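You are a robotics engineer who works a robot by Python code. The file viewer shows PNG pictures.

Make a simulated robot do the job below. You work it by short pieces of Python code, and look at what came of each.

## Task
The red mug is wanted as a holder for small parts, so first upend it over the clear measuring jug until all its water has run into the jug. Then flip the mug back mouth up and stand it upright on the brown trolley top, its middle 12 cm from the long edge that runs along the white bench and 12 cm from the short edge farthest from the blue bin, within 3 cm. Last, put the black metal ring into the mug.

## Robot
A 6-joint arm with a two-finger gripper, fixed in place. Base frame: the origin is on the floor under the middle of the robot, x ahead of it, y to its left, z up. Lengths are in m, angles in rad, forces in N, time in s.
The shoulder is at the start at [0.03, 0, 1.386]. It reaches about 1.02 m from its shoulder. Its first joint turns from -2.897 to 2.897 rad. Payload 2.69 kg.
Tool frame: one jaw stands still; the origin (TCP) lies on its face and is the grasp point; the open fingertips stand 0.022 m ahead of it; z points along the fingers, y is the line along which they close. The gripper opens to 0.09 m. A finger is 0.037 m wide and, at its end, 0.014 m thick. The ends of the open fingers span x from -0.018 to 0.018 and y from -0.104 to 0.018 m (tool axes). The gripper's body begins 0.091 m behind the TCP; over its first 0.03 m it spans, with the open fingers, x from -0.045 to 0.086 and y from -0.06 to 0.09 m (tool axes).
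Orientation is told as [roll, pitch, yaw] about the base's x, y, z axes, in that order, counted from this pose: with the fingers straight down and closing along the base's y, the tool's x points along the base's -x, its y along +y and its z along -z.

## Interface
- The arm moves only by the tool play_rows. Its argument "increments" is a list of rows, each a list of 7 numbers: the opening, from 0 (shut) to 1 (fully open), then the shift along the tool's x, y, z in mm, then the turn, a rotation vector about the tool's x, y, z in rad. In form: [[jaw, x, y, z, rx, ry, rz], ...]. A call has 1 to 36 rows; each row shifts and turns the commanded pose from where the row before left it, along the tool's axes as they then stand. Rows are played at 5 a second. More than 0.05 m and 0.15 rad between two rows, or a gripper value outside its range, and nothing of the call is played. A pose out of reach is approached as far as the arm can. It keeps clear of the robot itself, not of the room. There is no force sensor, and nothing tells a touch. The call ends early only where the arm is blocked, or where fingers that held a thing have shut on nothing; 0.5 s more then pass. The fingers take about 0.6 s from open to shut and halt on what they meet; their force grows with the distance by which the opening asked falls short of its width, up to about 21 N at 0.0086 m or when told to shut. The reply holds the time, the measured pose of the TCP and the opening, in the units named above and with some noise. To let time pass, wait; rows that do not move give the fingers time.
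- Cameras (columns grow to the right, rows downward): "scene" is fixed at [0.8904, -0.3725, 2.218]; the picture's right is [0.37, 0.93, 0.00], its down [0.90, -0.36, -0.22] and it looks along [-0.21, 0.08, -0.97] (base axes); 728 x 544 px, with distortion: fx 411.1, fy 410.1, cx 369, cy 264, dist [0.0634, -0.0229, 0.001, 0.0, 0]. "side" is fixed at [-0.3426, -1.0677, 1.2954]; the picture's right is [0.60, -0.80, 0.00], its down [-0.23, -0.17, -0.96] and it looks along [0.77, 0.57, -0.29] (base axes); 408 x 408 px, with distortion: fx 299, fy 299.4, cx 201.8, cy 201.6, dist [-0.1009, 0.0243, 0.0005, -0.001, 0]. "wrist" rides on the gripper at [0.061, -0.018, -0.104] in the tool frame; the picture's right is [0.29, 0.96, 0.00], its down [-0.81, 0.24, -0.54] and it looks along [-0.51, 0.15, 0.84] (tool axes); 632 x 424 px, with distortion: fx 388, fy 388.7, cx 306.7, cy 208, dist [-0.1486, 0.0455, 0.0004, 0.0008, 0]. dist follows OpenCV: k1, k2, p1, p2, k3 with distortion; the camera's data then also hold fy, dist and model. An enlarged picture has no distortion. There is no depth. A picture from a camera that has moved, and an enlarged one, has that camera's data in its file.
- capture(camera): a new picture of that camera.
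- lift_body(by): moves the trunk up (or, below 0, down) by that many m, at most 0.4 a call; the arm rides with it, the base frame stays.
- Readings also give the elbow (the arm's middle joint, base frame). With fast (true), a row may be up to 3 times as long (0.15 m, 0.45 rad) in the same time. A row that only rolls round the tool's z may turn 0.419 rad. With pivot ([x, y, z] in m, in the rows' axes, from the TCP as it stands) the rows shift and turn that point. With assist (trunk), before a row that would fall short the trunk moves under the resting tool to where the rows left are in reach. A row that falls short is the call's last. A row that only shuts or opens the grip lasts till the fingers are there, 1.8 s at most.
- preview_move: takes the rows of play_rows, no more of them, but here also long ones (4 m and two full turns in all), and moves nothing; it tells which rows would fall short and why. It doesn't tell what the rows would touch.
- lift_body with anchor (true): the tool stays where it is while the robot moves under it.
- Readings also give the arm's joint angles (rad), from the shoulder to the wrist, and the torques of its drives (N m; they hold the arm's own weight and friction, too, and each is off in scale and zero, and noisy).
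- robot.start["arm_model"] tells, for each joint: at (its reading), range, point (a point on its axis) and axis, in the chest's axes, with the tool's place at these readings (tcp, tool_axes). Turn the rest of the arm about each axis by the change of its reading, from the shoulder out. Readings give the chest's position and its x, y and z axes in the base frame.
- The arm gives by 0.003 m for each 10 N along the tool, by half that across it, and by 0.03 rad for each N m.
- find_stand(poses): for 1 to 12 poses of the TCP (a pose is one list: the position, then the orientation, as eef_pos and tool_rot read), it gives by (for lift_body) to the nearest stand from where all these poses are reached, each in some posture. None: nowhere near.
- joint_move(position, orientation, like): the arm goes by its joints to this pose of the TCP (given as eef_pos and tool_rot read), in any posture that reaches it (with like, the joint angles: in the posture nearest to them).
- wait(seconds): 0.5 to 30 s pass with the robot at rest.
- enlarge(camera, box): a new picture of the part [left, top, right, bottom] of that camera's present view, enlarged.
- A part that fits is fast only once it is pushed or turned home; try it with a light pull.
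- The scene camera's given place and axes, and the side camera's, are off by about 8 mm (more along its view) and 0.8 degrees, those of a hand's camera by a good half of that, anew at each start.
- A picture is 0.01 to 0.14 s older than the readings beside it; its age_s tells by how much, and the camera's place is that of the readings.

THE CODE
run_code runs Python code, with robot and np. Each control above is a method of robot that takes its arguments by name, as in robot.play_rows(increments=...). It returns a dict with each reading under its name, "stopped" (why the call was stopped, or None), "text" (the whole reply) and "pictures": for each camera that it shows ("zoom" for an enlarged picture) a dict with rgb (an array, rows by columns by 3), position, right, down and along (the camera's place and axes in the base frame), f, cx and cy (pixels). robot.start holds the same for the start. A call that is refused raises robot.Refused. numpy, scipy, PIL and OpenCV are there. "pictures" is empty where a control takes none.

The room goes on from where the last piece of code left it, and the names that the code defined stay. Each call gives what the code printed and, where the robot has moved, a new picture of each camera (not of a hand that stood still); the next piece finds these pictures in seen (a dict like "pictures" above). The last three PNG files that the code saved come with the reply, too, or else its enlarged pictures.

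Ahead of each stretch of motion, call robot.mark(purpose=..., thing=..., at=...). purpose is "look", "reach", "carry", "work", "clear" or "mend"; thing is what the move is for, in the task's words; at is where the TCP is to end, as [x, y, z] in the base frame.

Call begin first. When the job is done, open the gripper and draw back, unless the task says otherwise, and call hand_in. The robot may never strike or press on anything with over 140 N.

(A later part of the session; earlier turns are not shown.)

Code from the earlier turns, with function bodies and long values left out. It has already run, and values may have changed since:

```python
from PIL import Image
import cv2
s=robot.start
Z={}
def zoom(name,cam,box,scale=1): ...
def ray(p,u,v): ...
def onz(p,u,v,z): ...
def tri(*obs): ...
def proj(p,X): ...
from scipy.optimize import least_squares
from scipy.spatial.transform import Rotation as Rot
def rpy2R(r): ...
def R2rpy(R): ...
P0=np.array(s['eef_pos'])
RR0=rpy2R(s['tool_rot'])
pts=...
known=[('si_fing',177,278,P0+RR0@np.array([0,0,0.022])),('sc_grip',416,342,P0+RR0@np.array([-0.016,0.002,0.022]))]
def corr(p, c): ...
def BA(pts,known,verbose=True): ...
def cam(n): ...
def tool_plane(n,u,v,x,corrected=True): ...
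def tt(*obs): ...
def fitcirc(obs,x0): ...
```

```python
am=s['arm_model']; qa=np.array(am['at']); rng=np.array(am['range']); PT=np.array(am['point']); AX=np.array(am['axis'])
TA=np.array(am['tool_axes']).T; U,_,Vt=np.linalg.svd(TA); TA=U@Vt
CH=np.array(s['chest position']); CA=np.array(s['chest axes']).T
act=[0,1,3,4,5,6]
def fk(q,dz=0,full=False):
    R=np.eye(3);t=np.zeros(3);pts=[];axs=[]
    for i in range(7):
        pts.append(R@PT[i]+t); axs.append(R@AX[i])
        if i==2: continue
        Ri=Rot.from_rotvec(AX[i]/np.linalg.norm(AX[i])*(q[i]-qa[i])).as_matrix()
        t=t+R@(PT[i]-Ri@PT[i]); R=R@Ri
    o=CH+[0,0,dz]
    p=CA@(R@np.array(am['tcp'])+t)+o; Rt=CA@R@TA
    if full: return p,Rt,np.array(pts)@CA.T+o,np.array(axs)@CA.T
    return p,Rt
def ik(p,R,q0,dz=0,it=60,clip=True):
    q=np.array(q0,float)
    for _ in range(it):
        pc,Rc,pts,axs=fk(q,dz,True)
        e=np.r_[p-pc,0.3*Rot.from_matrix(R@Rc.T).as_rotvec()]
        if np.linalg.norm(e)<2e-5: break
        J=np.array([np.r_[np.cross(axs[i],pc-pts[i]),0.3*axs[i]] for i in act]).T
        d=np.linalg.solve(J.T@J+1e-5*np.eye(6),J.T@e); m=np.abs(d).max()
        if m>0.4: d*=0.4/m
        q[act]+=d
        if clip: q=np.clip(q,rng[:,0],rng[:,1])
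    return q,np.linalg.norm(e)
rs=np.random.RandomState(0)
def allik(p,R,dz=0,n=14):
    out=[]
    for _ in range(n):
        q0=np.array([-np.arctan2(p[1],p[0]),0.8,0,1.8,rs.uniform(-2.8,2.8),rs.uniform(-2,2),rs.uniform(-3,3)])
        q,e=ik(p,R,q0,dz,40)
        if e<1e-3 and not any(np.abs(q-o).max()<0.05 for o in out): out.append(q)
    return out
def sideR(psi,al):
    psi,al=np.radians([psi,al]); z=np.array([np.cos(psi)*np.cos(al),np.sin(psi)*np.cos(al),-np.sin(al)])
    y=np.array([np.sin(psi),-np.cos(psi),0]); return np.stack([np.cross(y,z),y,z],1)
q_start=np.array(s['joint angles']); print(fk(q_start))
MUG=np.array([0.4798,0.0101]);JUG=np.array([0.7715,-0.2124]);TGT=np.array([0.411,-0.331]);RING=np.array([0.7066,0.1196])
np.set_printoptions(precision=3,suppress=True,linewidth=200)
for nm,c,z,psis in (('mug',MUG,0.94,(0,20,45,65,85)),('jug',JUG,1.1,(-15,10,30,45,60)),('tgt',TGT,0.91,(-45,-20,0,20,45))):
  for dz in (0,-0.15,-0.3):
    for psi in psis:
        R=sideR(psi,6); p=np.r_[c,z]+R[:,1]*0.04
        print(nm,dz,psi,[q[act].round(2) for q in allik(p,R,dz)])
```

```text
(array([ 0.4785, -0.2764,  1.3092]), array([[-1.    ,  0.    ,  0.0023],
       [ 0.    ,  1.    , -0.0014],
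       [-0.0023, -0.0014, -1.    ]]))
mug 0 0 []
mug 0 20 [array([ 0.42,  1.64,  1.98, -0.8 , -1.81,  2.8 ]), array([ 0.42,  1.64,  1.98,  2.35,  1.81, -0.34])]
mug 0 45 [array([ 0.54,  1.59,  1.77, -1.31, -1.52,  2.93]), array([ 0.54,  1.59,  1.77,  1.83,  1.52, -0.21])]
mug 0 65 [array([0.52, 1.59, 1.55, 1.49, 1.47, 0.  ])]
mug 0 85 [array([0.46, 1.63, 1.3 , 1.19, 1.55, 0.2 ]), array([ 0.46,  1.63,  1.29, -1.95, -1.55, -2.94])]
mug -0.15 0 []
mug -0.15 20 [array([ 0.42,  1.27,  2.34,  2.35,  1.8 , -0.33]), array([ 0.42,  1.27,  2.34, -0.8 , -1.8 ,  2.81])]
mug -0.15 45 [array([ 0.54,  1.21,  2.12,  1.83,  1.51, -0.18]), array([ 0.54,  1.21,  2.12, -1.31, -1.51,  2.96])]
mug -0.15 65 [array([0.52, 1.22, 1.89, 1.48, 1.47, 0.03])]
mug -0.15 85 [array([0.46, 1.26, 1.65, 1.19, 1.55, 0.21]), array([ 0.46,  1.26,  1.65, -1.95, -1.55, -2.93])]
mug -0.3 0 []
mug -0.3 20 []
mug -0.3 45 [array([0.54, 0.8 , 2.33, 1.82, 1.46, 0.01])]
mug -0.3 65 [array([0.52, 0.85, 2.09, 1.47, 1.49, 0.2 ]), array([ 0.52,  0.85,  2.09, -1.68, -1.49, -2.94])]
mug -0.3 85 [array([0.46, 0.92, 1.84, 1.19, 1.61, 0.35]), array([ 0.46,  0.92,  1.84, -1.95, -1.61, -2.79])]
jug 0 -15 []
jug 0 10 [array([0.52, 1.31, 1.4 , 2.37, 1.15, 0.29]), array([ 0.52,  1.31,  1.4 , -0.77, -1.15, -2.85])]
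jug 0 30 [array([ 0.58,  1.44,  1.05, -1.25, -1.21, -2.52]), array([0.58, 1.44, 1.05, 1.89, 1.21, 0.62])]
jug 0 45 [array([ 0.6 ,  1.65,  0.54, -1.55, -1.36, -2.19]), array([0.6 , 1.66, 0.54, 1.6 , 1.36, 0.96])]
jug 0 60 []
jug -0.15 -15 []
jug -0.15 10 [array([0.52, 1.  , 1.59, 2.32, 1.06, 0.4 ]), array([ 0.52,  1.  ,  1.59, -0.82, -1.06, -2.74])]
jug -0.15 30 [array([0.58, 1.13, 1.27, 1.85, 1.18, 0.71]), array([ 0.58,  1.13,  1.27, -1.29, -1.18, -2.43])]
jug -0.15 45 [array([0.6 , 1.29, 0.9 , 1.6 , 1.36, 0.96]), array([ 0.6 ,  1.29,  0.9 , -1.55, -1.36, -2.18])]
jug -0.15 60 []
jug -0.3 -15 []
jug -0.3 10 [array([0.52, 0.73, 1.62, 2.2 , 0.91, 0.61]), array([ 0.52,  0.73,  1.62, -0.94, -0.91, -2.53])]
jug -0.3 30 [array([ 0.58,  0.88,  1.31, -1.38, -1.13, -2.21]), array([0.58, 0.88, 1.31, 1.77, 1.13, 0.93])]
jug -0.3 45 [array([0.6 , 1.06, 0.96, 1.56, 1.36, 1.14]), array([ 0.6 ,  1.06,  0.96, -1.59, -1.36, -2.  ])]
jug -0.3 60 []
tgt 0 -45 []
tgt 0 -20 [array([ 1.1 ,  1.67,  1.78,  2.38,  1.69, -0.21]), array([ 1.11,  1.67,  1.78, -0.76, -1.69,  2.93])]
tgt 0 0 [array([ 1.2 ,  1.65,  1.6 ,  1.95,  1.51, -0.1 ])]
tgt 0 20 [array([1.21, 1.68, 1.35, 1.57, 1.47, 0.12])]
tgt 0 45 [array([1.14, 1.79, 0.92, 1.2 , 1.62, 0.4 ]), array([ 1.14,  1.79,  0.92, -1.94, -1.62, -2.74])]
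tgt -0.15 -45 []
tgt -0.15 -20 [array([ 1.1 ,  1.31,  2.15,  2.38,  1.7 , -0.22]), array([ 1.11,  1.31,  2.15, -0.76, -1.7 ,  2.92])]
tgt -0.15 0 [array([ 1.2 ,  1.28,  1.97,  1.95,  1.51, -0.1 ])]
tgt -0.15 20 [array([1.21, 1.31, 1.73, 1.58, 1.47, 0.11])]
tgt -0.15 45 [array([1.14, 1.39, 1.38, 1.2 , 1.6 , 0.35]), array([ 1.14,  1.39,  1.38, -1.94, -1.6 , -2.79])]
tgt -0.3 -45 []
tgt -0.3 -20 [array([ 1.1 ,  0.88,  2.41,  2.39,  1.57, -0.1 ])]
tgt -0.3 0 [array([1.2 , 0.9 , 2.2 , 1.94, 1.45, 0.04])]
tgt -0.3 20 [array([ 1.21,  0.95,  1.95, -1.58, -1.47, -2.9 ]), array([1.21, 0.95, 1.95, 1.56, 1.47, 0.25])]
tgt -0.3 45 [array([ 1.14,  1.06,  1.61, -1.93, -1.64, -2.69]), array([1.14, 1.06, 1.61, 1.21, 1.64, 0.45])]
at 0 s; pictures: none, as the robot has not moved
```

```python
from scipy.spatial.transform import Slerp
def rows_from(poses,jaws):
    rows=[]
    if np.isscalar(jaws): jaws=[jaws]*(len(poses)-1)
    for (p,R),(p2,R2),j in zip(poses[:-1],poses[1:],jaws):
        rows.append([float(j)]+[float(v) for v in R.T@(p2-p)*1000]+[float(v) for v in Rot.from_matrix(R.T@R2).as_rotvec()])
    return rows
def ease(n,a=0.25):
    t=(np.arange(n*20)+.5)/(n*20); v=np.sin(np.pi/2*np.clip(np.minimum(t,1-t)/a,0,1))**1.5
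    c=np.r_[0,np.cumsum(v)]; return (c/c[-1])[::20]
def sample(f,vmax=0.04,wmax=0.12,a=0.25,nmin=3):
    S=np.linspace(0,1,201); Pp=[f(x) for x in S]
    L=[max(np.linalg.norm(b[0]-a_[0])/vmax,np.linalg.norm(Rot.from_matrix(a_[1].T@b[1]).as_rotvec())/wmax)+1e-9 for a_,b in zip(Pp[:-1],Pp[1:])]
    L=np.r_[0,np.cumsum(L)]; n=nmin
    while np.diff(ease(n,a)).max()*L[-1]>1: n+=1
    return [f(np.interp(e*L[-1],L,S)) for e in ease(n,a)]
def bez(Ps,t):
    Ps=[np.array(p,float) for p in Ps]
    while len(Ps)>1: Ps=[a+(b-a)*t for a,b in zip(Ps[:-1],Ps[1:])]
    return Ps[0]
def slerp(Ra,Rb,t): return Ra@Rot.from_rotvec(Rot.from_matrix(Ra.T@Rb).as_rotvec()*t).as_matrix()
def sm(t,a=0,b=1):
    t=np.clip((t-a)/(b-a),0,1); return t*t*(3-2*t)
def check(poses,q,every=1,dz=0):
    for i,(p,R) in enumerate(poses):
        q2,e=ik(p,R,q,dz); 
        if i%every==0 or i==len(poses)-1: print(i,p,'z',R[:,2].round(2),'q',q2[act].round(2),'dq',np.abs(q2-q).max().round(2),'err',round(e,4))
        q=q2
    return q
def state(r): return np.array(r['eef_pos']),rpy2R(r['tool_rot']),np.array(r['joint angles'])
Rg=sideR(40,4); pg=np.r_[MUG,0.940]+Rg[:,1]*0.0445
ppre=pg-Rg[:,2]*0.085+[0,0,0.008]
f=lambda t:(bez([P0,P0*0.6+ppre*0.4+[-0.02,-0.03,0],ppre-Rg[:,2]*0.04+[0,0,0.06],ppre],t),slerp(RR0,Rg,1-(1-min(t/0.9,1))**1.5))
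poses=sample(f,0.04,0.135)
qe=check(poses,q_start); rows=rows_from(poses,1)
print(len(rows),robot.preview_move(increments=rows)['text'])
```

```text
0 [ 0.482 -0.279  1.308] z [ 0.  0. -1.] q [ 0.56  0.43  1.77  0.    0.94 -0.56] dq 0.02 err 0.0
1 [ 0.481 -0.279  1.308] z [-0.    0.01 -1.  ] q [ 0.56  0.44  1.77  0.01  0.94 -0.56] dq 0.0 err 0.0
2 [ 0.481 -0.278  1.305] z [-0.01  0.03 -1.  ] q [ 0.56  0.44  1.76  0.02  0.95 -0.55] dq 0.01 err 0.0
3 [ 0.48  -0.276  1.3  ] z [-0.02  0.06 -1.  ] q [ 0.57  0.46  1.75  0.05  0.98 -0.54] dq 0.03 err 0.0
4 [ 0.478 -0.273  1.292] z [-0.03  0.12 -0.99] q [ 0.58  0.49  1.74  0.09  1.01 -0.52] dq 0.04 err 0.0
5 [ 0.475 -0.269  1.281] z [-0.05  0.19 -0.98] q [ 0.6   0.52  1.72  0.15  1.05 -0.49] dq 0.05 err 0.0
6 [ 0.472 -0.264  1.269] z [-0.06  0.27 -0.96] q [ 0.62  0.56  1.71  0.21  1.09 -0.46] dq 0.06 err 0.0
7 [ 0.469 -0.258  1.256] z [-0.06  0.36 -0.93] q [ 0.65  0.6   1.7   0.28  1.13 -0.43] dq 0.07 err 0.0
8 [ 0.466 -0.251  1.242] z [-0.05  0.44 -0.9 ] q [ 0.67  0.64  1.7   0.35  1.16 -0.4 ] dq 0.07 err 0.0
9 [ 0.462 -0.244  1.228] z [-0.03  0.52 -0.85] q [ 0.7   0.68  1.7   0.42  1.19 -0.37] dq 0.07 err 0.0
10 [ 0.459 -0.237  1.214] z [-0.01  0.59 -0.81] q [ 0.72  0.72  1.7   0.49  1.21 -0.34] dq 0.07 err 0.0
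11 [ 0.456 -0.229  1.199] z [ 0.03  0.66 -0.75] q [ 0.74  0.76  1.72  0.56  1.23 -0.32] dq 0.07 err 0.0
12 [ 0.453 -0.22   1.184] z [ 0.07  0.72 -0.69] q [ 0.77  0.81  1.73  0.64  1.24 -0.3 ] dq 0.07 err 0.0
13 [ 0.45  -0.212  1.169] z [ 0.11  0.77 -0.63] q [ 0.79  0.85  1.75  0.71  1.26 -0.28] dq 0.08 err 0.0
14 [ 0.447 -0.202  1.154] z [ 0.17  0.8  -0.57] q [ 0.81  0.9   1.78  0.79  1.27 -0.27] dq 0.08 err 0.0
15 [ 0.444 -0.193  1.138] z [ 0.23  0.83 -0.51] q [ 0.83  0.95  1.8   0.87  1.27 -0.27] dq 0.08 err 0.0
16 [ 0.441 -0.183  1.122] z [ 0.29  0.85 -0.44] q [ 0.84  1.    1.83  0.95  1.28 -0.26] dq 0.08 err 0.0
17 [ 0.438 -0.172  1.106] z [ 0.35  0.85 -0.38] q [ 0.86  1.05  1.86  1.03  1.29 -0.27] dq 0.08 err 0.0
18 [ 0.436 -0.161  1.089] z [ 0.42  0.85 -0.32] q [ 0.87  1.11  1.88  1.12  1.31 -0.27] dq 0.09 err 0.0
19 [ 0.434 -0.15   1.071] z [ 0.49  0.83 -0.26] q [ 0.88  1.18  1.91  1.21  1.33 -0.28] dq 0.09 err 0.0
20 [ 0.433 -0.138  1.053] z [ 0.56  0.8  -0.21] q [ 0.89  1.24  1.93  1.3   1.36 -0.29] dq 0.09 err 0.0
21 [ 0.432 -0.125  1.034] z [ 0.63  0.76 -0.16] q [ 0.88  1.32  1.94  1.39  1.39 -0.3 ] dq 0.09 err 0.0
22 [ 0.432 -0.113  1.014] z [ 0.69  0.72 -0.12] q [ 0.87  1.39  1.95  1.48  1.43 -0.31] dq 0.09 err 0.0
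23 [ 0.433 -0.101  0.995] z [ 0.73  0.67 -0.09] q [ 0.85  1.47  1.94  1.57  1.48 -0.31] dq 0.09 err 0.0
24 [ 0.436 -0.089  0.975] z [ 0.76  0.64 -0.07] q [ 0.82  1.53  1.92  1.64  1.52 -0.31] dq 0.07 err 0.0
25 [ 0.44  -0.082  0.962] z [ 0.76  0.64 -0.07] q [ 0.8   1.57  1.89  1.66  1.53 -0.31] dq 0.03 err 0.0
26 [ 0.443 -0.079  0.955] z [ 0.76  0.64 -0.07] q [ 0.79  1.58  1.87  1.67  1.53 -0.31] dq 0.02 err 0.0
27 [ 0.443 -0.078  0.954] z [ 0.76  0.64 -0.07] q [ 0.79  1.59  1.87  1.68  1.53 -0.31] dq 0.0 err 0.0
27 every row is in reach
at 0 s; pictures: scene, wrist, side
```

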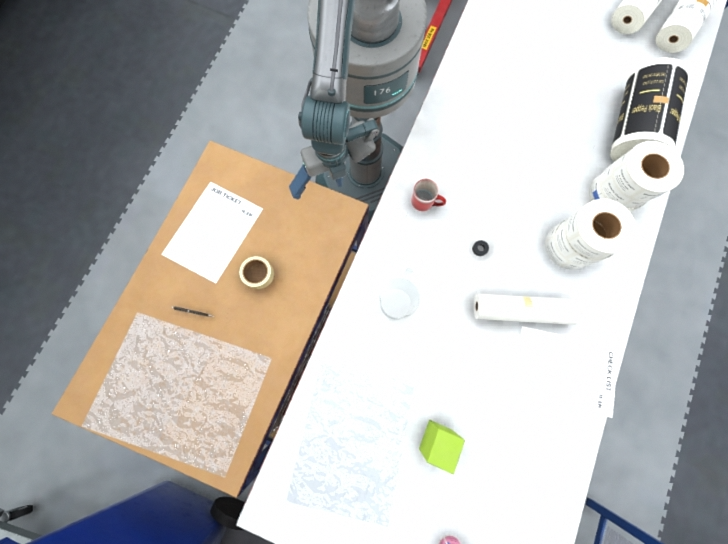

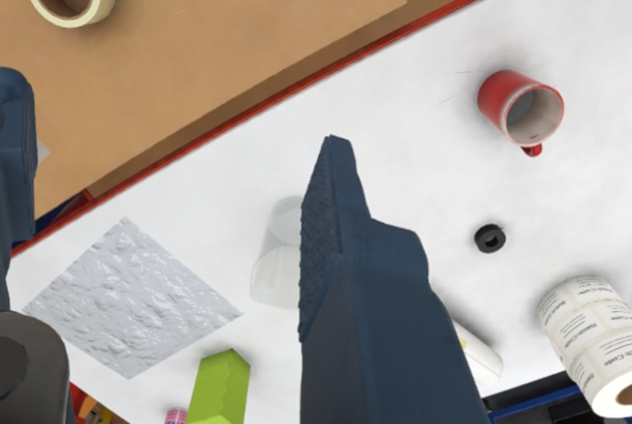

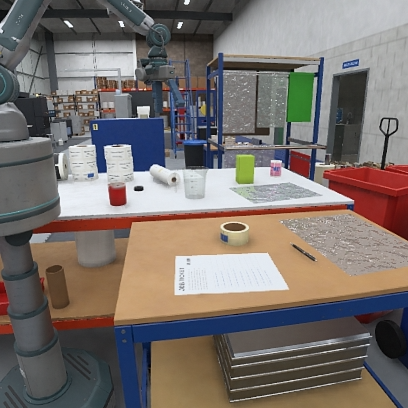

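```python
robot.mark(purpose='reach',thing='red mug',at=[float(v) for v in pg])
def play(poses,jaws,**k):
    global cmd,last
    rows=rows_from(poses,jaws)
    last=robot.play_rows(increments=rows,**k); cmd=poses[-1]
    print(last['text']); p,R,q=state(last)
    print('cmd',cmd[0].round(4),'err mm',((p-cmd[0])*1000).round(1),'rot',Rot.from_matrix(cmd[1].T@R).as_rotvec().round(4))
    return last
r=play(poses,1)
```

```text
t: 6.5
eef_pos: [0.4426, -0.0778, 0.9544]
tool_rot: [0.005, 1.497, -2.44]
gripper_width: 0.09
joint angles: [0.787, 1.583, 0.0, 1.885, 1.677, 1.529, -0.328]
joint torques: [2.07, -25.03, 2.69, -0.57, -0.26, 1.39, 0.01]
elbow: [0.3176, -0.2879, 1.3403]
joints allow a turn about the tool's z of: [3.316, -2.618]
trunk travel left (down, up): [-0.455, 0.085]
chest position: [0.003, -0.0025, 1.3852]
chest axes: [[1.0, 0.0, -0.0025], [0.0, 1.0, 0.0018], [0.0025, -0.0018, 1.0]]
cmd [ 0.443 -0.079  0.954] err mm [-0.8  0.7  0.5] rot [-0.002 -0.004 -0.   ]
at 7 s; pictures: scene, wrist, side
```

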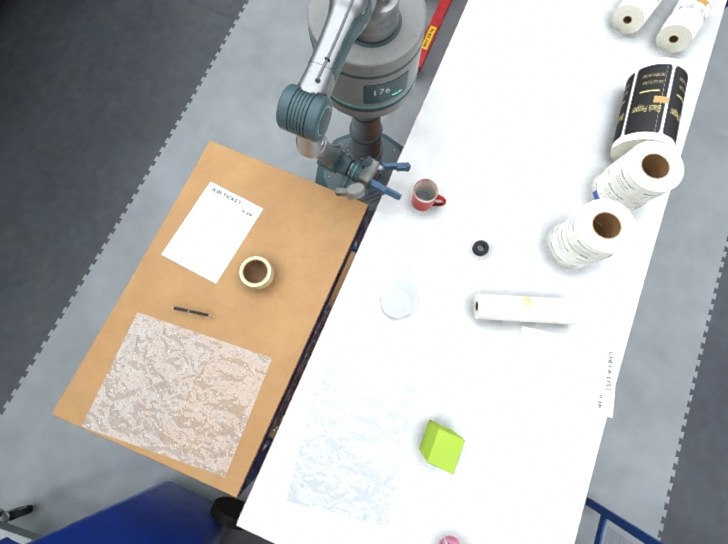

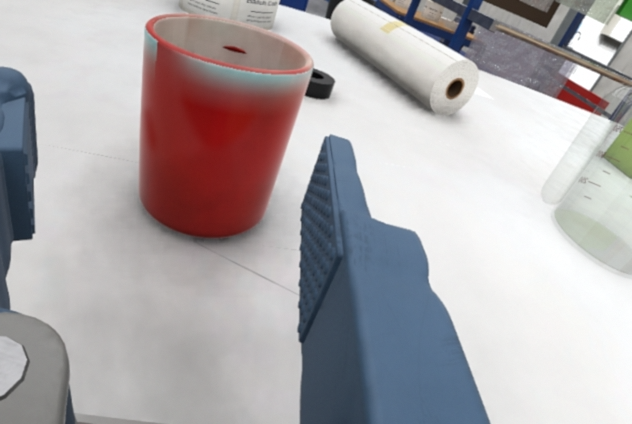

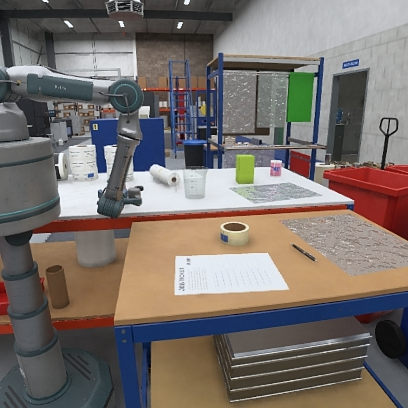

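```python
def circ(c,r,R=np.eye(3),n=48):
    a=np.linspace(0,2*np.pi,n,endpoint=False); return np.array(c)+r*(np.outer(np.cos(a),R[:,0])+np.outer(np.sin(a),R[:,1]))
def overlay(n,sets,fn,sc=1.5):
    im=cv2.resize(np.ascontiguousarray(Z[n]['rgb']).astype(np.uint8),None,fx=sc,fy=sc,interpolation=cv2.INTER_CUBIC)
    for S in sets:
        for u,v in proj(cam(n),S):
            if abs(u)<5000 and abs(v)<5000: cv2.circle(im,(int(round((u+.5)*sc-.5)),int(round((v+.5)*sc-.5))),1,(0,255,0),-1)
    Image.fromarray(im).save(fn)
p1,R1,q1=state(last)
zoom('wr_1','wrist',[0,0,420,280]); zoom('sc_1','scene',[340,145,460,225]); Z['wr_1f']=seen['wrist']
fing=np.array([[x,0,z] for x in(-.018,.018) for z in np.linspace(-.04,.022,8)])@R1.T+p1
sets=[circ([*MUG,.9747],.0396),circ([*MUG,.884],.0385),fing]
overlay('wr_1',sets,'a.png',2);overlay('sc_1',sets,'b.png')
```

```text
wr_1 (421, 632, 3) 522.0 468.3 315.1
sc_1 (543, 728, 3) 2500.7 176.2 751.2
at 7 s; pictures: a.png, b.png
```

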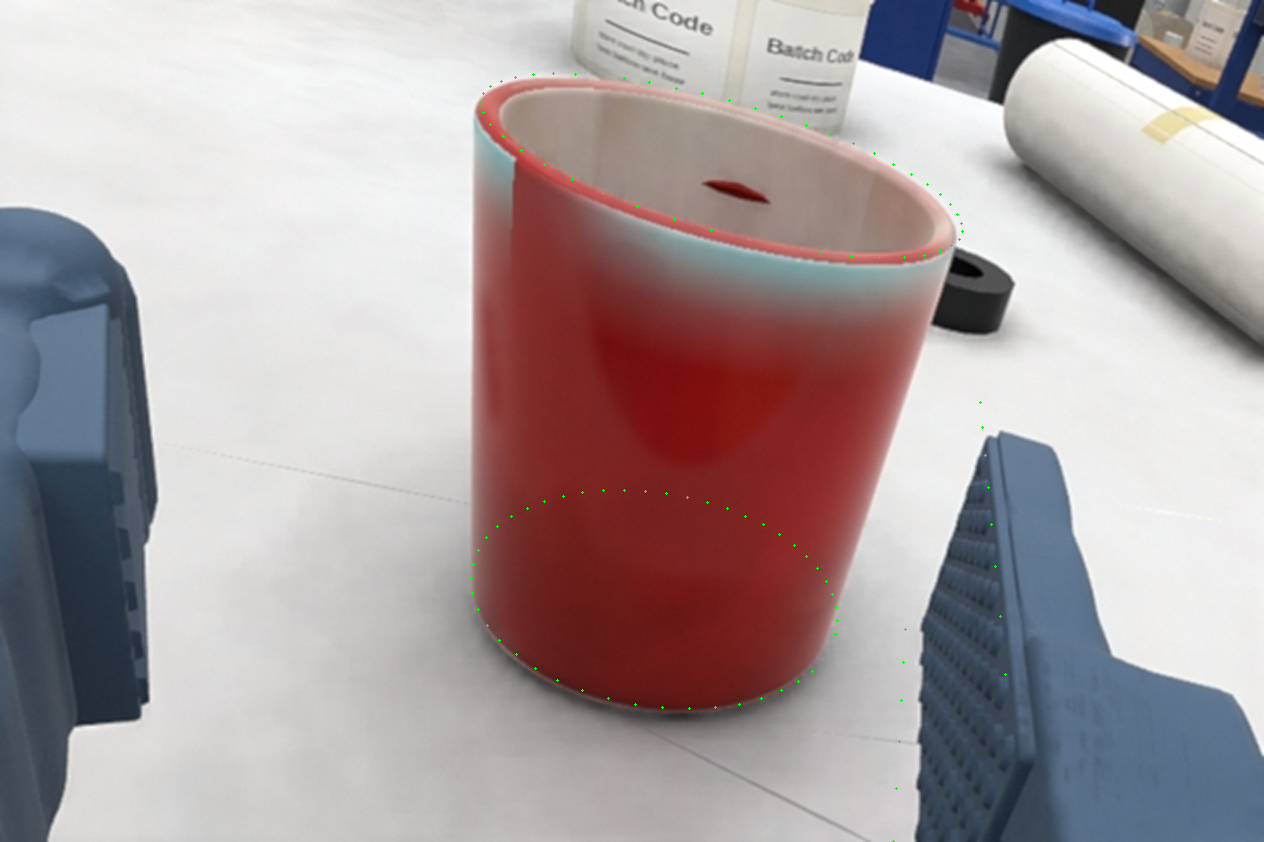

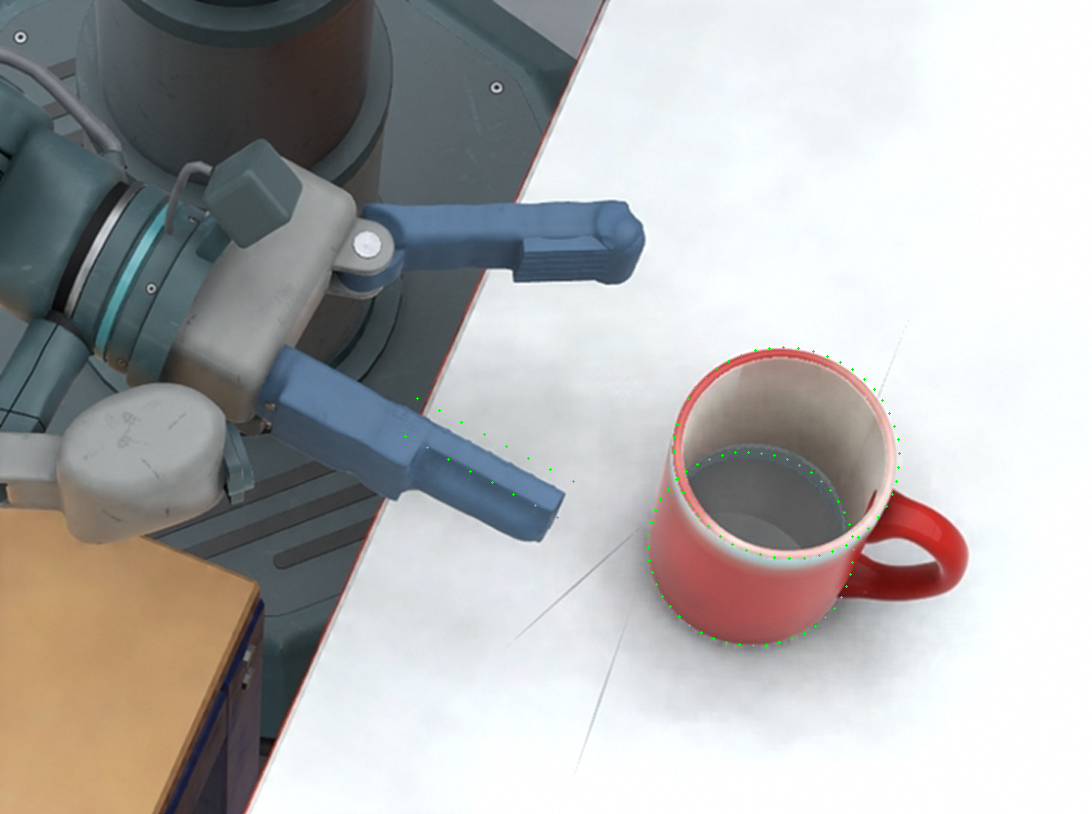

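```python
def T1(n,u,v,x,sc=1):
    o,d=ray(cam(n),(u+.5)/sc-.5,(v+.5)/sc-.5); o=R1.T@(o-p1); d=R1.T@d
    return (o+d*(x-o[0])/d[0]).round(4)
np.set_printoptions(precision=4)
for nm,uv in dict(fbase=(285,347),ftip=(565,493),padr=(523,252),padf=(605,250),knob=(618,227),hinge=(367,244),mtip=(645,228)).items(): print(nm,T1('sc_1',*uv,0.018,1.5))
print('mug in tool',R1.T@(np.r_[MUG,.974]-p1))
h=lambda L:[((u+.5)/2-.5,(v+.5)/2-.5) for u,v in L]
print(fitcirc([('wr_1',h([(476,112),(560,79),(700,95),(860,150),(955,232),(870,265),(700,238),(560,182)])),('wr_mug',[(468,185),(380,110),(215,280),(295,349),(425,295)])],[.48,.01,.973,.04]))
zoom('sc_1b','scene',[362,152,442,212]);zoom('si_1','side',[90,170,158,238])
overlay('si_1',sets,'a.png',2);overlay('sc_1b',[],'b.png',2)
```

```text
fbase [ 0.018   0.0063 -0.0893]
ftip [0.018  0.0052 0.0216]
padr [ 0.018  -0.0675 -0.0324]
padf [ 0.018  -0.0829 -0.0073]
knob [ 0.018  -0.093  -0.0072]
hinge [ 0.018  -0.0424 -0.0821]
mtip [ 0.018  -0.0975  0.0014]
mug in tool [ 0.0258 -0.0435  0.0833]
(array([0.4799, 0.0117, 0.9734, 0.0398]), array([-0.3, -0.3,  0.5,  0.5,  0. ,  0.5,  0.6,  0.1, -0.4,  0.2, -0.4, -0.2,  0.6]))
sc_1b (543, 728, 3) 3729.2 65.4 1014.5
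si_1 (408, 408, 3) 1754.2 665.4 189.8
at 7 s; pictures: a.png, b.png
```

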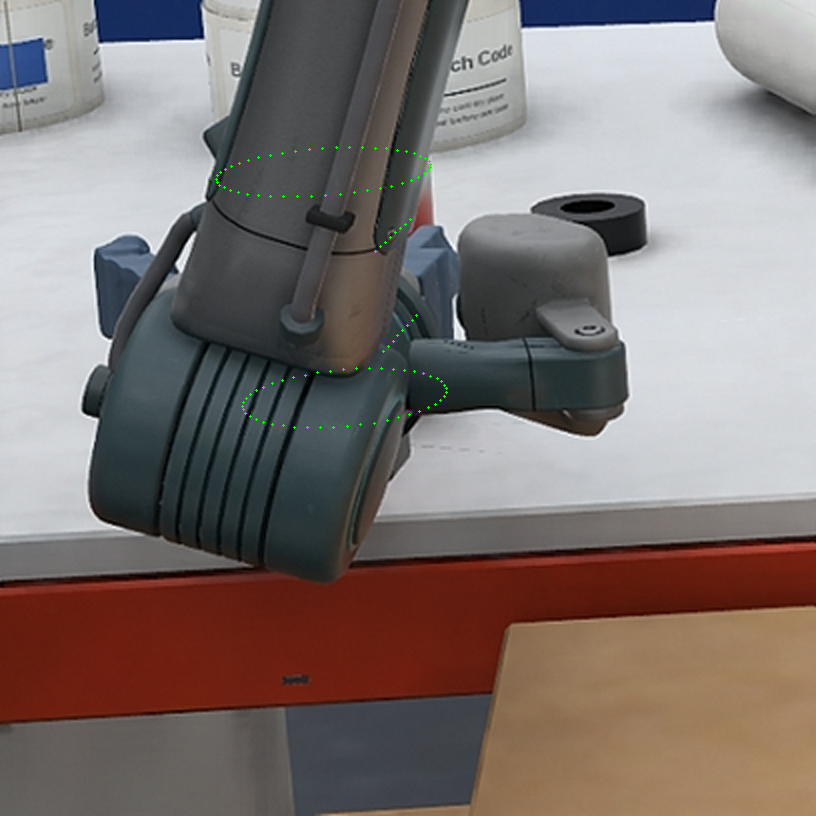

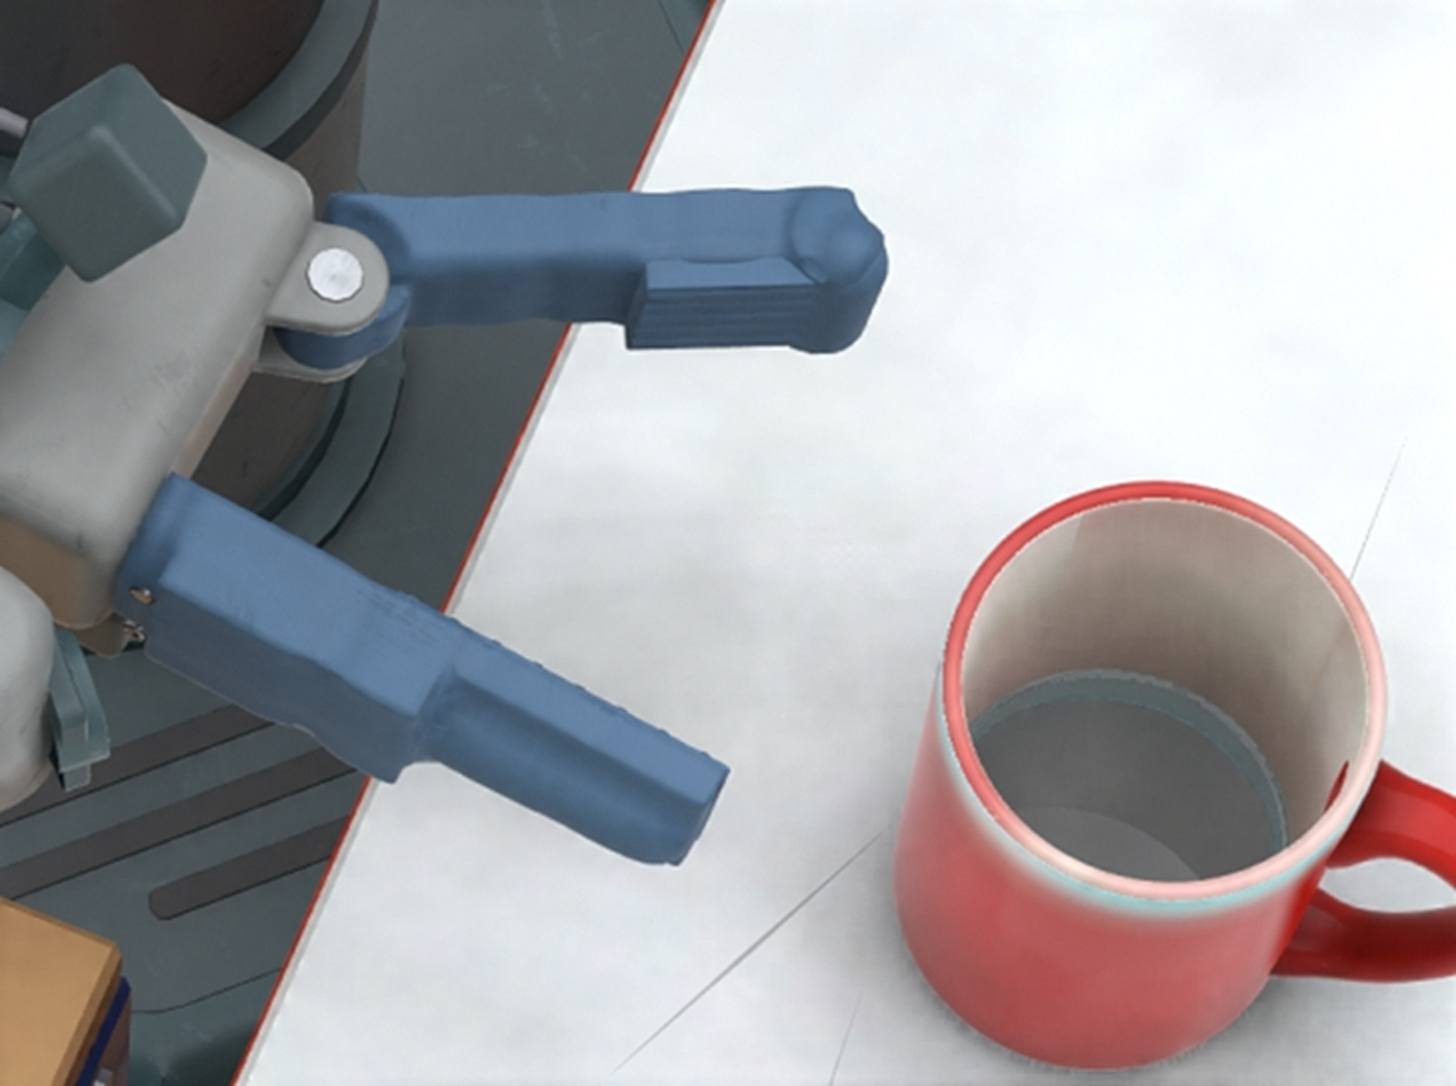

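```python
pa=cmd[0].copy(); ah=np.array([np.cos(np.radians(40)),np.sin(np.radians(40)),0])
pg=pa+ah*0.0825-Rg[:,1]*0.006; pg[2]=0.940
f=lambda t:(bez([pa,pa+ah*0.03+[0,0,-0.011]-Rg[:,1]*0.002,pg-ah*0.025+Rg[:,1]*0.003,pg],t),Rg)
poses=sample(f,0.02,0.1,a=0.4); n=len(poses)-1
poses+= [poses[-1]]*2
robot.mark(purpose='reach',thing='red mug',at=[float(v) for v in pg])
r=play(poses,[1]*n+[0,0])
zoom('wr_2','wrist',[0,0,632,424]); zoom('sc_2','scene',[375,160,465,227]);
overlay('sc_2',sets[:2],'b.png',1.5)
```

```text
t: 9.1
eef_pos: [0.5021, -0.0209, 0.9408]
tool_rot: [-0.014, 1.5, -2.457]
gripper_width: 0.0817
joint angles: [0.539, 1.613, 0.0, 1.819, 1.909, 1.599, -0.274]
joint torques: [3.06, -24.28, 1.87, -2.07, -0.04, 1.23, 0.08]
elbow: [0.3759, -0.2079, 1.3292]
joints allow a turn about the tool's z of: [3.142, -2.618]
trunk travel left (down, up): [-0.455, 0.085]
chest position: [0.0042, -0.0016, 1.3857]
chest axes: [[1.0, 0.0001, -0.0028], [-0.0001, 1.0, 0.0012], [0.0028, -0.0012, 1.0]]
cmd [ 0.5028 -0.0209  0.94  ] err mm [-0.7 -0.   0.8] rot [ 0.0005 -0.001   0.001 ]
wr_2 (421, 632, 3) 342.3 306.9 206.8
sc_2 (543, 728, 3) 3333.3 -47.9 842.6
at 9 s; pictures: scene, wrist, side, b.png
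```

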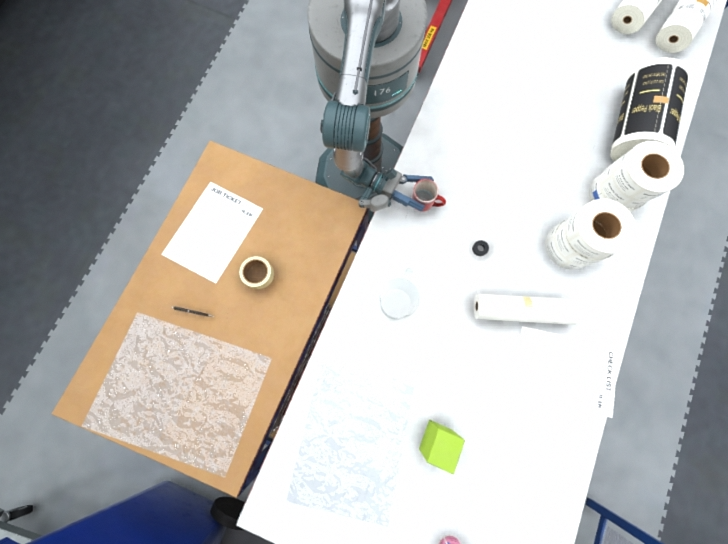

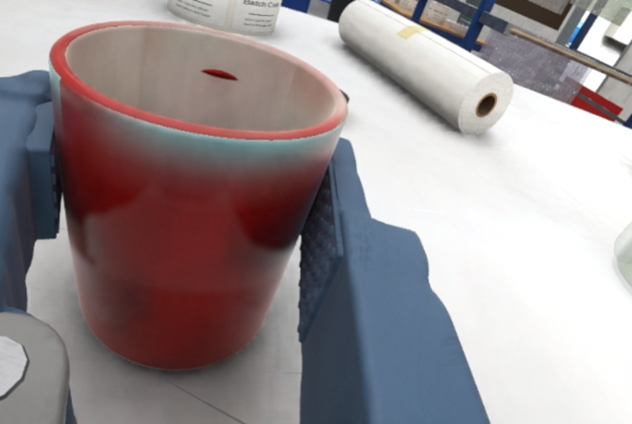

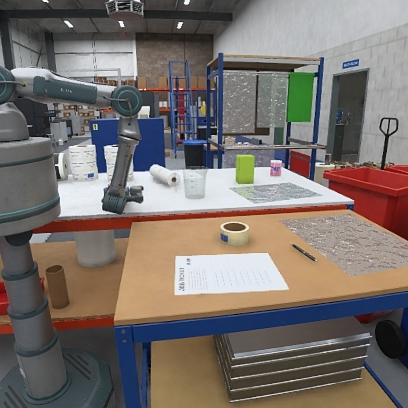

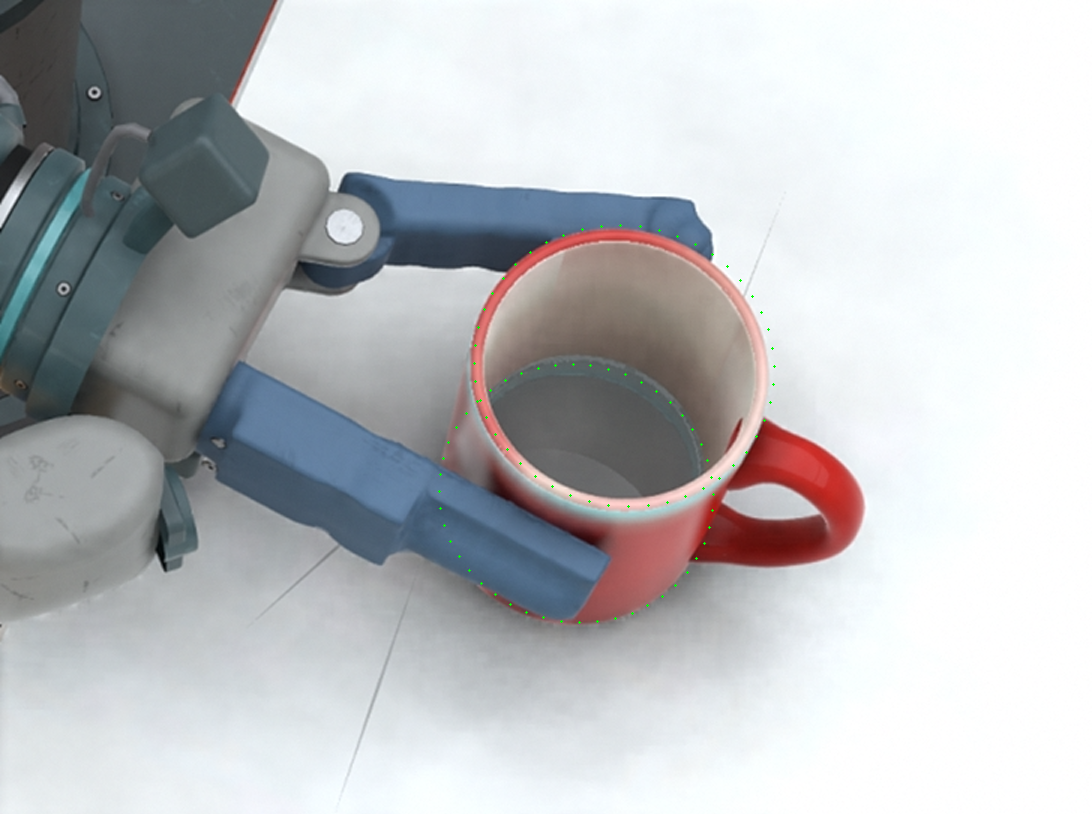

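```python
p2,R2,q2=state(last)
h15=lambda u,v:((u+.5)/1.5-.5,(v+.5)/1.5-.5)
known2=known+[('sc_1',*h15(565,493),p1+R1@[0.017,0.001,0.022]),('sc_2',*h15(609,555),p2+R2@[0.017,0.001,0.022]),('sc_2',*h15(241,362),p2+R2@[0.018,0.002,-0.089]),
 ('wr_1',495,218,p1+R1@[0.016,0.001,0.021])]
pts['scr1']=(pts['scr1'][0],'b')
C,zb,zt,XX=BA(pts,known2,False)
for k in ('ring','mugrim','jugtop','trA','trB','tape'): print(k,XX[k])
mc=fitcirc([('sc_2',[h15(*a) for a in [(470,360),(615,228),(769,380),(620,510),(515,264),(725,268)]]),('wr_1f',[])],[.48,.01,.973,.04])
rimc=onz(cam('sc_2'),*h15(619.5,369),XX['mugrim'][2]); print('rim in tool',R2.T@(rimc-p2))
JUG=XX['jugtop'][:2]; JZ=XX['jugtop'][2]
rim_t=Rg.T@(np.array([0,0,0.974-0.9405])-Rg[:,1]*0.0393+ah*0.0005); lip_t=rim_t+[0,-0.038,0]
def mugR(psi,th): return Rot.from_euler('z',psi-40,degrees=True).as_matrix()@Rot.from_rotvec(-ah*np.radians(th)).as_matrix()@Rg
PSI=25
from scipy.interpolate import PchipInterpolator as PI
hu=PI([0,40,65,90,120,180],[0.125,0.082,0.055,0.038,0.029,0.027]); uu=PI([0,40,65,100,180],[-0.015,-0.015,-0.015,-0.017,-0.032])
def pourpose(th,psi=PSI):
    R=mugR(psi,th); l=np.array([-np.sin(np.radians(psi)),np.cos(np.radians(psi)),0])
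    return np.r_[JUG,JZ+hu(th)]+l*uu(th)-R@lip_t,R
# point cloud of mug and hand, tool frame
up_t=Rg.T@[0,0,1.]; Mt=np.stack([np.array([0,1.,0]),np.cross(up_t,[0,1,0]),up_t],1)
mugpts=np.vstack([circ(rim_t-up_t*d,0.0396,Mt,24) for d in np.linspace(0,.095,9)]+[np.array([rim_t-up_t*d+[0,-0.004,z] for d in(.01,.04,.08) for z in(.05,.065,.078)])])
box=lambda x,y,z:np.array([[a,b,c] for a in np.linspace(*x,4) for b in np.linspace(*y,5) for c in np.linspace(*z,5)])
mf=np.array([[x,y,z] for x in(-.019,.019) for y,z in zip(np.linspace(-.06,-.10,9),np.linspace(-.087,-.002,9))])
hand=np.vstack([mf,box((-.019,.019),(0,.025),(-.09,.022)),box((-.052,.086),(-.06,.11),(-.17,-.085)),box((-.052,.052),(-.052,.052),(-.29,-.17))])
allp=np.vstack([mugpts,hand])
hd=np.array([-0.72,0.69,0]); jugp=np.vstack([circ([*JUG,z],.06) for z in np.linspace(.88,JZ,12)]+[np.array([np.r_[JUG,z]+hd*r_ for z in np.linspace(.91,JZ,8) for r_ in(.075,.09,.105)]),[np.r_[JUG,JZ]-hd*.072]])
from scipy.spatial import cKDTree
JT=cKDTree(jugp)
def clr(ps): return np.array([JT.query(allp@R.T+p)[0].min() for p,R in ps]).round(3)
pe,Re=pourpose(40)
f=lambda t:(bez([pg,pg+[0,0,0.16],pg*0.55+pe*0.45+[0,0,0.125],pe+[-0.06,0.05,0.025],pe],t),mugR(40+(PSI-40)*sm(t,.1,1),40*sm(t,0.5,1.0)))
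carry=sample(f,0.036,0.1,a=0.3)
qq=check(carry,q2,2); print(len(carry),clr(carry))
pp=[pourpose(t) for t in range(40,181,10)]; check(pp,qq,2); print(clr(pp))
print(robot.preview_move(increments=rows_from(carry[::2]+pp,0))['text'])
```

```text
[[-0.0017  0.0141  0.0026 -0.0002  0.0003  0.0122]
 [-0.0048  0.0032  0.0074  0.0068  0.0041 -0.0097]
 [ 0.0053 -0.0005  0.0028 -0.0011  0.0006 -0.0038]] [0.8773 0.8486] [0.0031 0.0028 0.0017 0.0024 0.003  0.0014 0.0018 0.0026] 25.270832449717407
ring [0.706  0.1217 0.8961]
mugrim [0.4783 0.011  0.9725]
jugtop [ 0.7718 -0.212   1.0252]
trA [ 0.4096 -0.1613  0.8483]
trB [-0.0222 -0.5936  0.8485]
tape [ 0.5053 -0.592   0.8984]
rim in tool [ 0.0317 -0.0388 -0.    ]
0 [ 0.5028 -0.0209  0.94  ] z [ 0.76  0.64 -0.07] q [ 0.54  1.61  1.8   1.91  1.59 -0.26] dq 0.01 err 0.0
2 [ 0.503  -0.021   0.9491] z [ 0.76  0.64 -0.07] q [ 0.54  1.59  1.83  1.91  1.59 -0.26] dq 0.02 err 0.0
4 [ 0.5076 -0.0252  0.9861] z [ 0.76  0.64 -0.07] q [ 0.54  1.5   1.91  1.91  1.59 -0.26] dq 0.06 err 0.0
6 [ 0.5294 -0.0449  1.0413] z [ 0.77  0.64 -0.07] q [ 0.56  1.35  1.98  1.9   1.56 -0.18] dq 0.07 err 0.0
8 [ 0.5695 -0.0813  1.0871] z [ 0.79  0.61 -0.07] q [ 0.57  1.24  1.95  1.91  1.52 -0.04] dq 0.07 err 0.0
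10 [ 0.6173 -0.1247  1.117 ] z [ 0.82  0.57 -0.07] q [0.59 1.18 1.85 1.94 1.46 0.1 ] dq 0.07 err 0.0
12 [ 0.6683 -0.1711  1.135 ] z [ 0.85  0.52 -0.07] q [0.6  1.18 1.69 1.96 1.39 0.2 ] dq 0.08 err 0.0
14 [ 0.7137 -0.2123  1.1426] z [ 0.88  0.47 -0.07] q [0.6  1.21 1.53 1.99 1.33 0.13] dq 0.08 err 0.0
16 [ 0.7484 -0.2436  1.1436] z [ 0.9   0.43 -0.06] q [0.6  1.26 1.38 2.01 1.27 0.02] dq 0.08 err 0.0
18 [ 0.7796 -0.2713  1.1404] z [ 0.92  0.4  -0.06] q [ 0.6   1.33  1.22  2.02  1.22 -0.07] dq 0.09 err 0.0
20 [ 0.8051 -0.2934  1.1338] z [ 0.92  0.38 -0.05] q [ 0.61  1.41  1.04  2.    1.17 -0.07] dq 0.08 err 0.0
22 [ 0.8118 -0.299   1.1312] z [ 0.92  0.38 -0.05] q [ 0.61  1.44  0.98  1.99  1.16 -0.05] dq 0.01 err 0.0
23 [0.184 0.184 0.184 0.185 0.182 0.178 0.161 0.138 0.116 0.097 0.078 0.057 0.048 0.047 0.041 0.036 0.031 0.031 0.026 0.017 0.013 0.016 0.017]
0 [ 0.8118 -0.299   1.1312] z [ 0.92  0.38 -0.05] q [ 0.61  1.44  0.98  1.99  1.16 -0.05] dq 0.0 err 0.0
2 [ 0.8062 -0.2872  1.135 ] z [ 0.93  0.37 -0.03] q [ 0.59  1.41  1.07  2.04  1.18 -0.46] dq 0.21 err 0.0
4 [ 0.7975 -0.2683  1.139 ] z [ 0.93  0.36 -0.01] q [ 0.58  1.37  1.17  2.1   1.22 -0.89] dq 0.21 err 0.0
6 [ 0.7868 -0.2454  1.1411] z [0.93 0.36 0.01] q [ 0.55  1.34  1.27  2.15  1.27 -1.3 ] dq 0.21 err 0.0
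8 [ 0.7754 -0.2209  1.1379] z [0.93 0.37 0.03] q [ 0.53  1.32  1.35  2.19  1.32 -1.72] dq 0.2 err 0.0
10 [ 0.7649 -0.1985  1.1284] z [0.92 0.38 0.05] q [ 0.51  1.33  1.39  2.21  1.37 -2.11] dq 0.2 err 0.0
12 [ 0.7568 -0.1811  1.1103] z [0.91 0.4  0.07] q [ 0.5   1.37  1.4   2.22  1.41 -2.49] dq 0.19 err 0.0
14 [ 0.7522 -0.1712  1.0857] z [0.9  0.42 0.07] q [ 0.49  1.42  1.36  2.2   1.43 -2.85] dq 0.18 err 0.0
[0.017 0.024 0.018 0.012 0.013 0.018 0.024 0.025 0.024 0.024 0.025 0.022 0.021 0.02  0.021]
every row is in reach
at 9 s; pictures: scene, wrist, side
```

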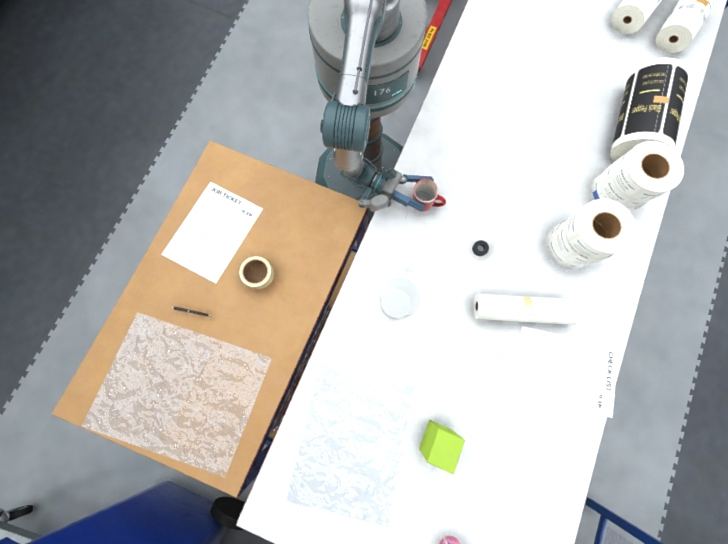

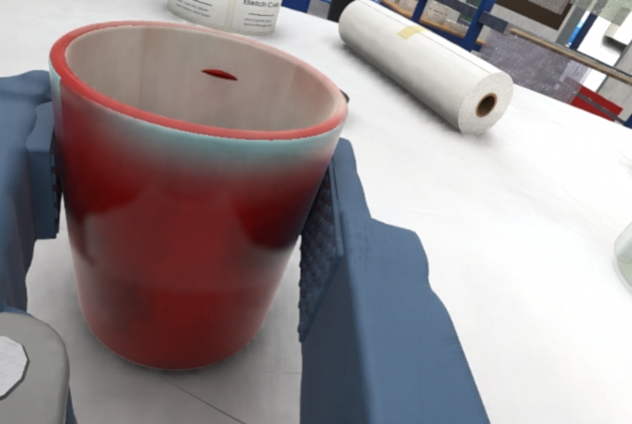

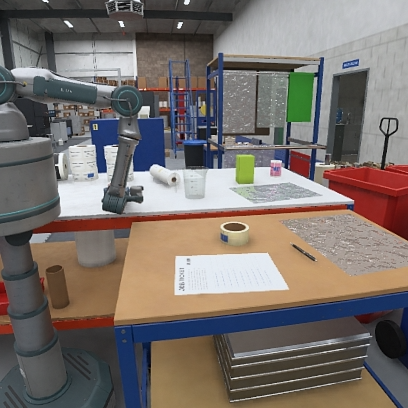

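```python
hu=PI([0,40,65,90,120,180],[0.13,0.089,0.061,0.040,0.029,0.028])
pe,Re=pourpose(40)
Z['wr_g']=seen['wrist']
robot.mark(purpose='carry',thing='red mug',at=[float(v) for v in pe])
pl=pg+[0,0,0.04]
r=play(sample(lambda t:(pg+(pl-pg)*t,Rg),0.02,0.1,a=0.5),0)
a=zoom('wr_3','wrist',[0,0,632,424])['rgb']; b=Z['wr_2']['rgb']
Image.fromarray(cv2.resize(((a.astype(float)+b)/2).astype(np.uint8),None,fx=1.6,fy=1.6)).save('a.png')
```

```text
t: 10.3
eef_pos: [0.502, -0.0212, 0.9818]
tool_rot: [0.064, 1.497, -2.383]
gripper_width: 0.0817
joint angles: [0.538, 1.511, 0.0, 1.929, 1.913, 1.599, -0.29]
joint torques: [1.81, -26.95, 2.51, -1.27, -0.67, 2.1, 0.29]
elbow: [0.3812, -0.2103, 1.3698]
joints allow a turn about the tool's z of: [3.142, -2.618]
trunk travel left (down, up): [-0.455, 0.085]
chest position: [0.0059, -0.0016, 1.3861]
chest axes: [[1.0, 0.0, -0.0032], [0.0, 1.0, 0.0013], [0.0032, -0.0013, 1.0]]
cmd [ 0.5028 -0.0209  0.98  ] err mm [-0.8 -0.3  1.8] rot [-0.0037 -0.0038 -0.0045]
wr_3 (421, 632, 3) 342.3 306.9 206.8
at 10 s; pictures: scene, wrist, side, a.png
```

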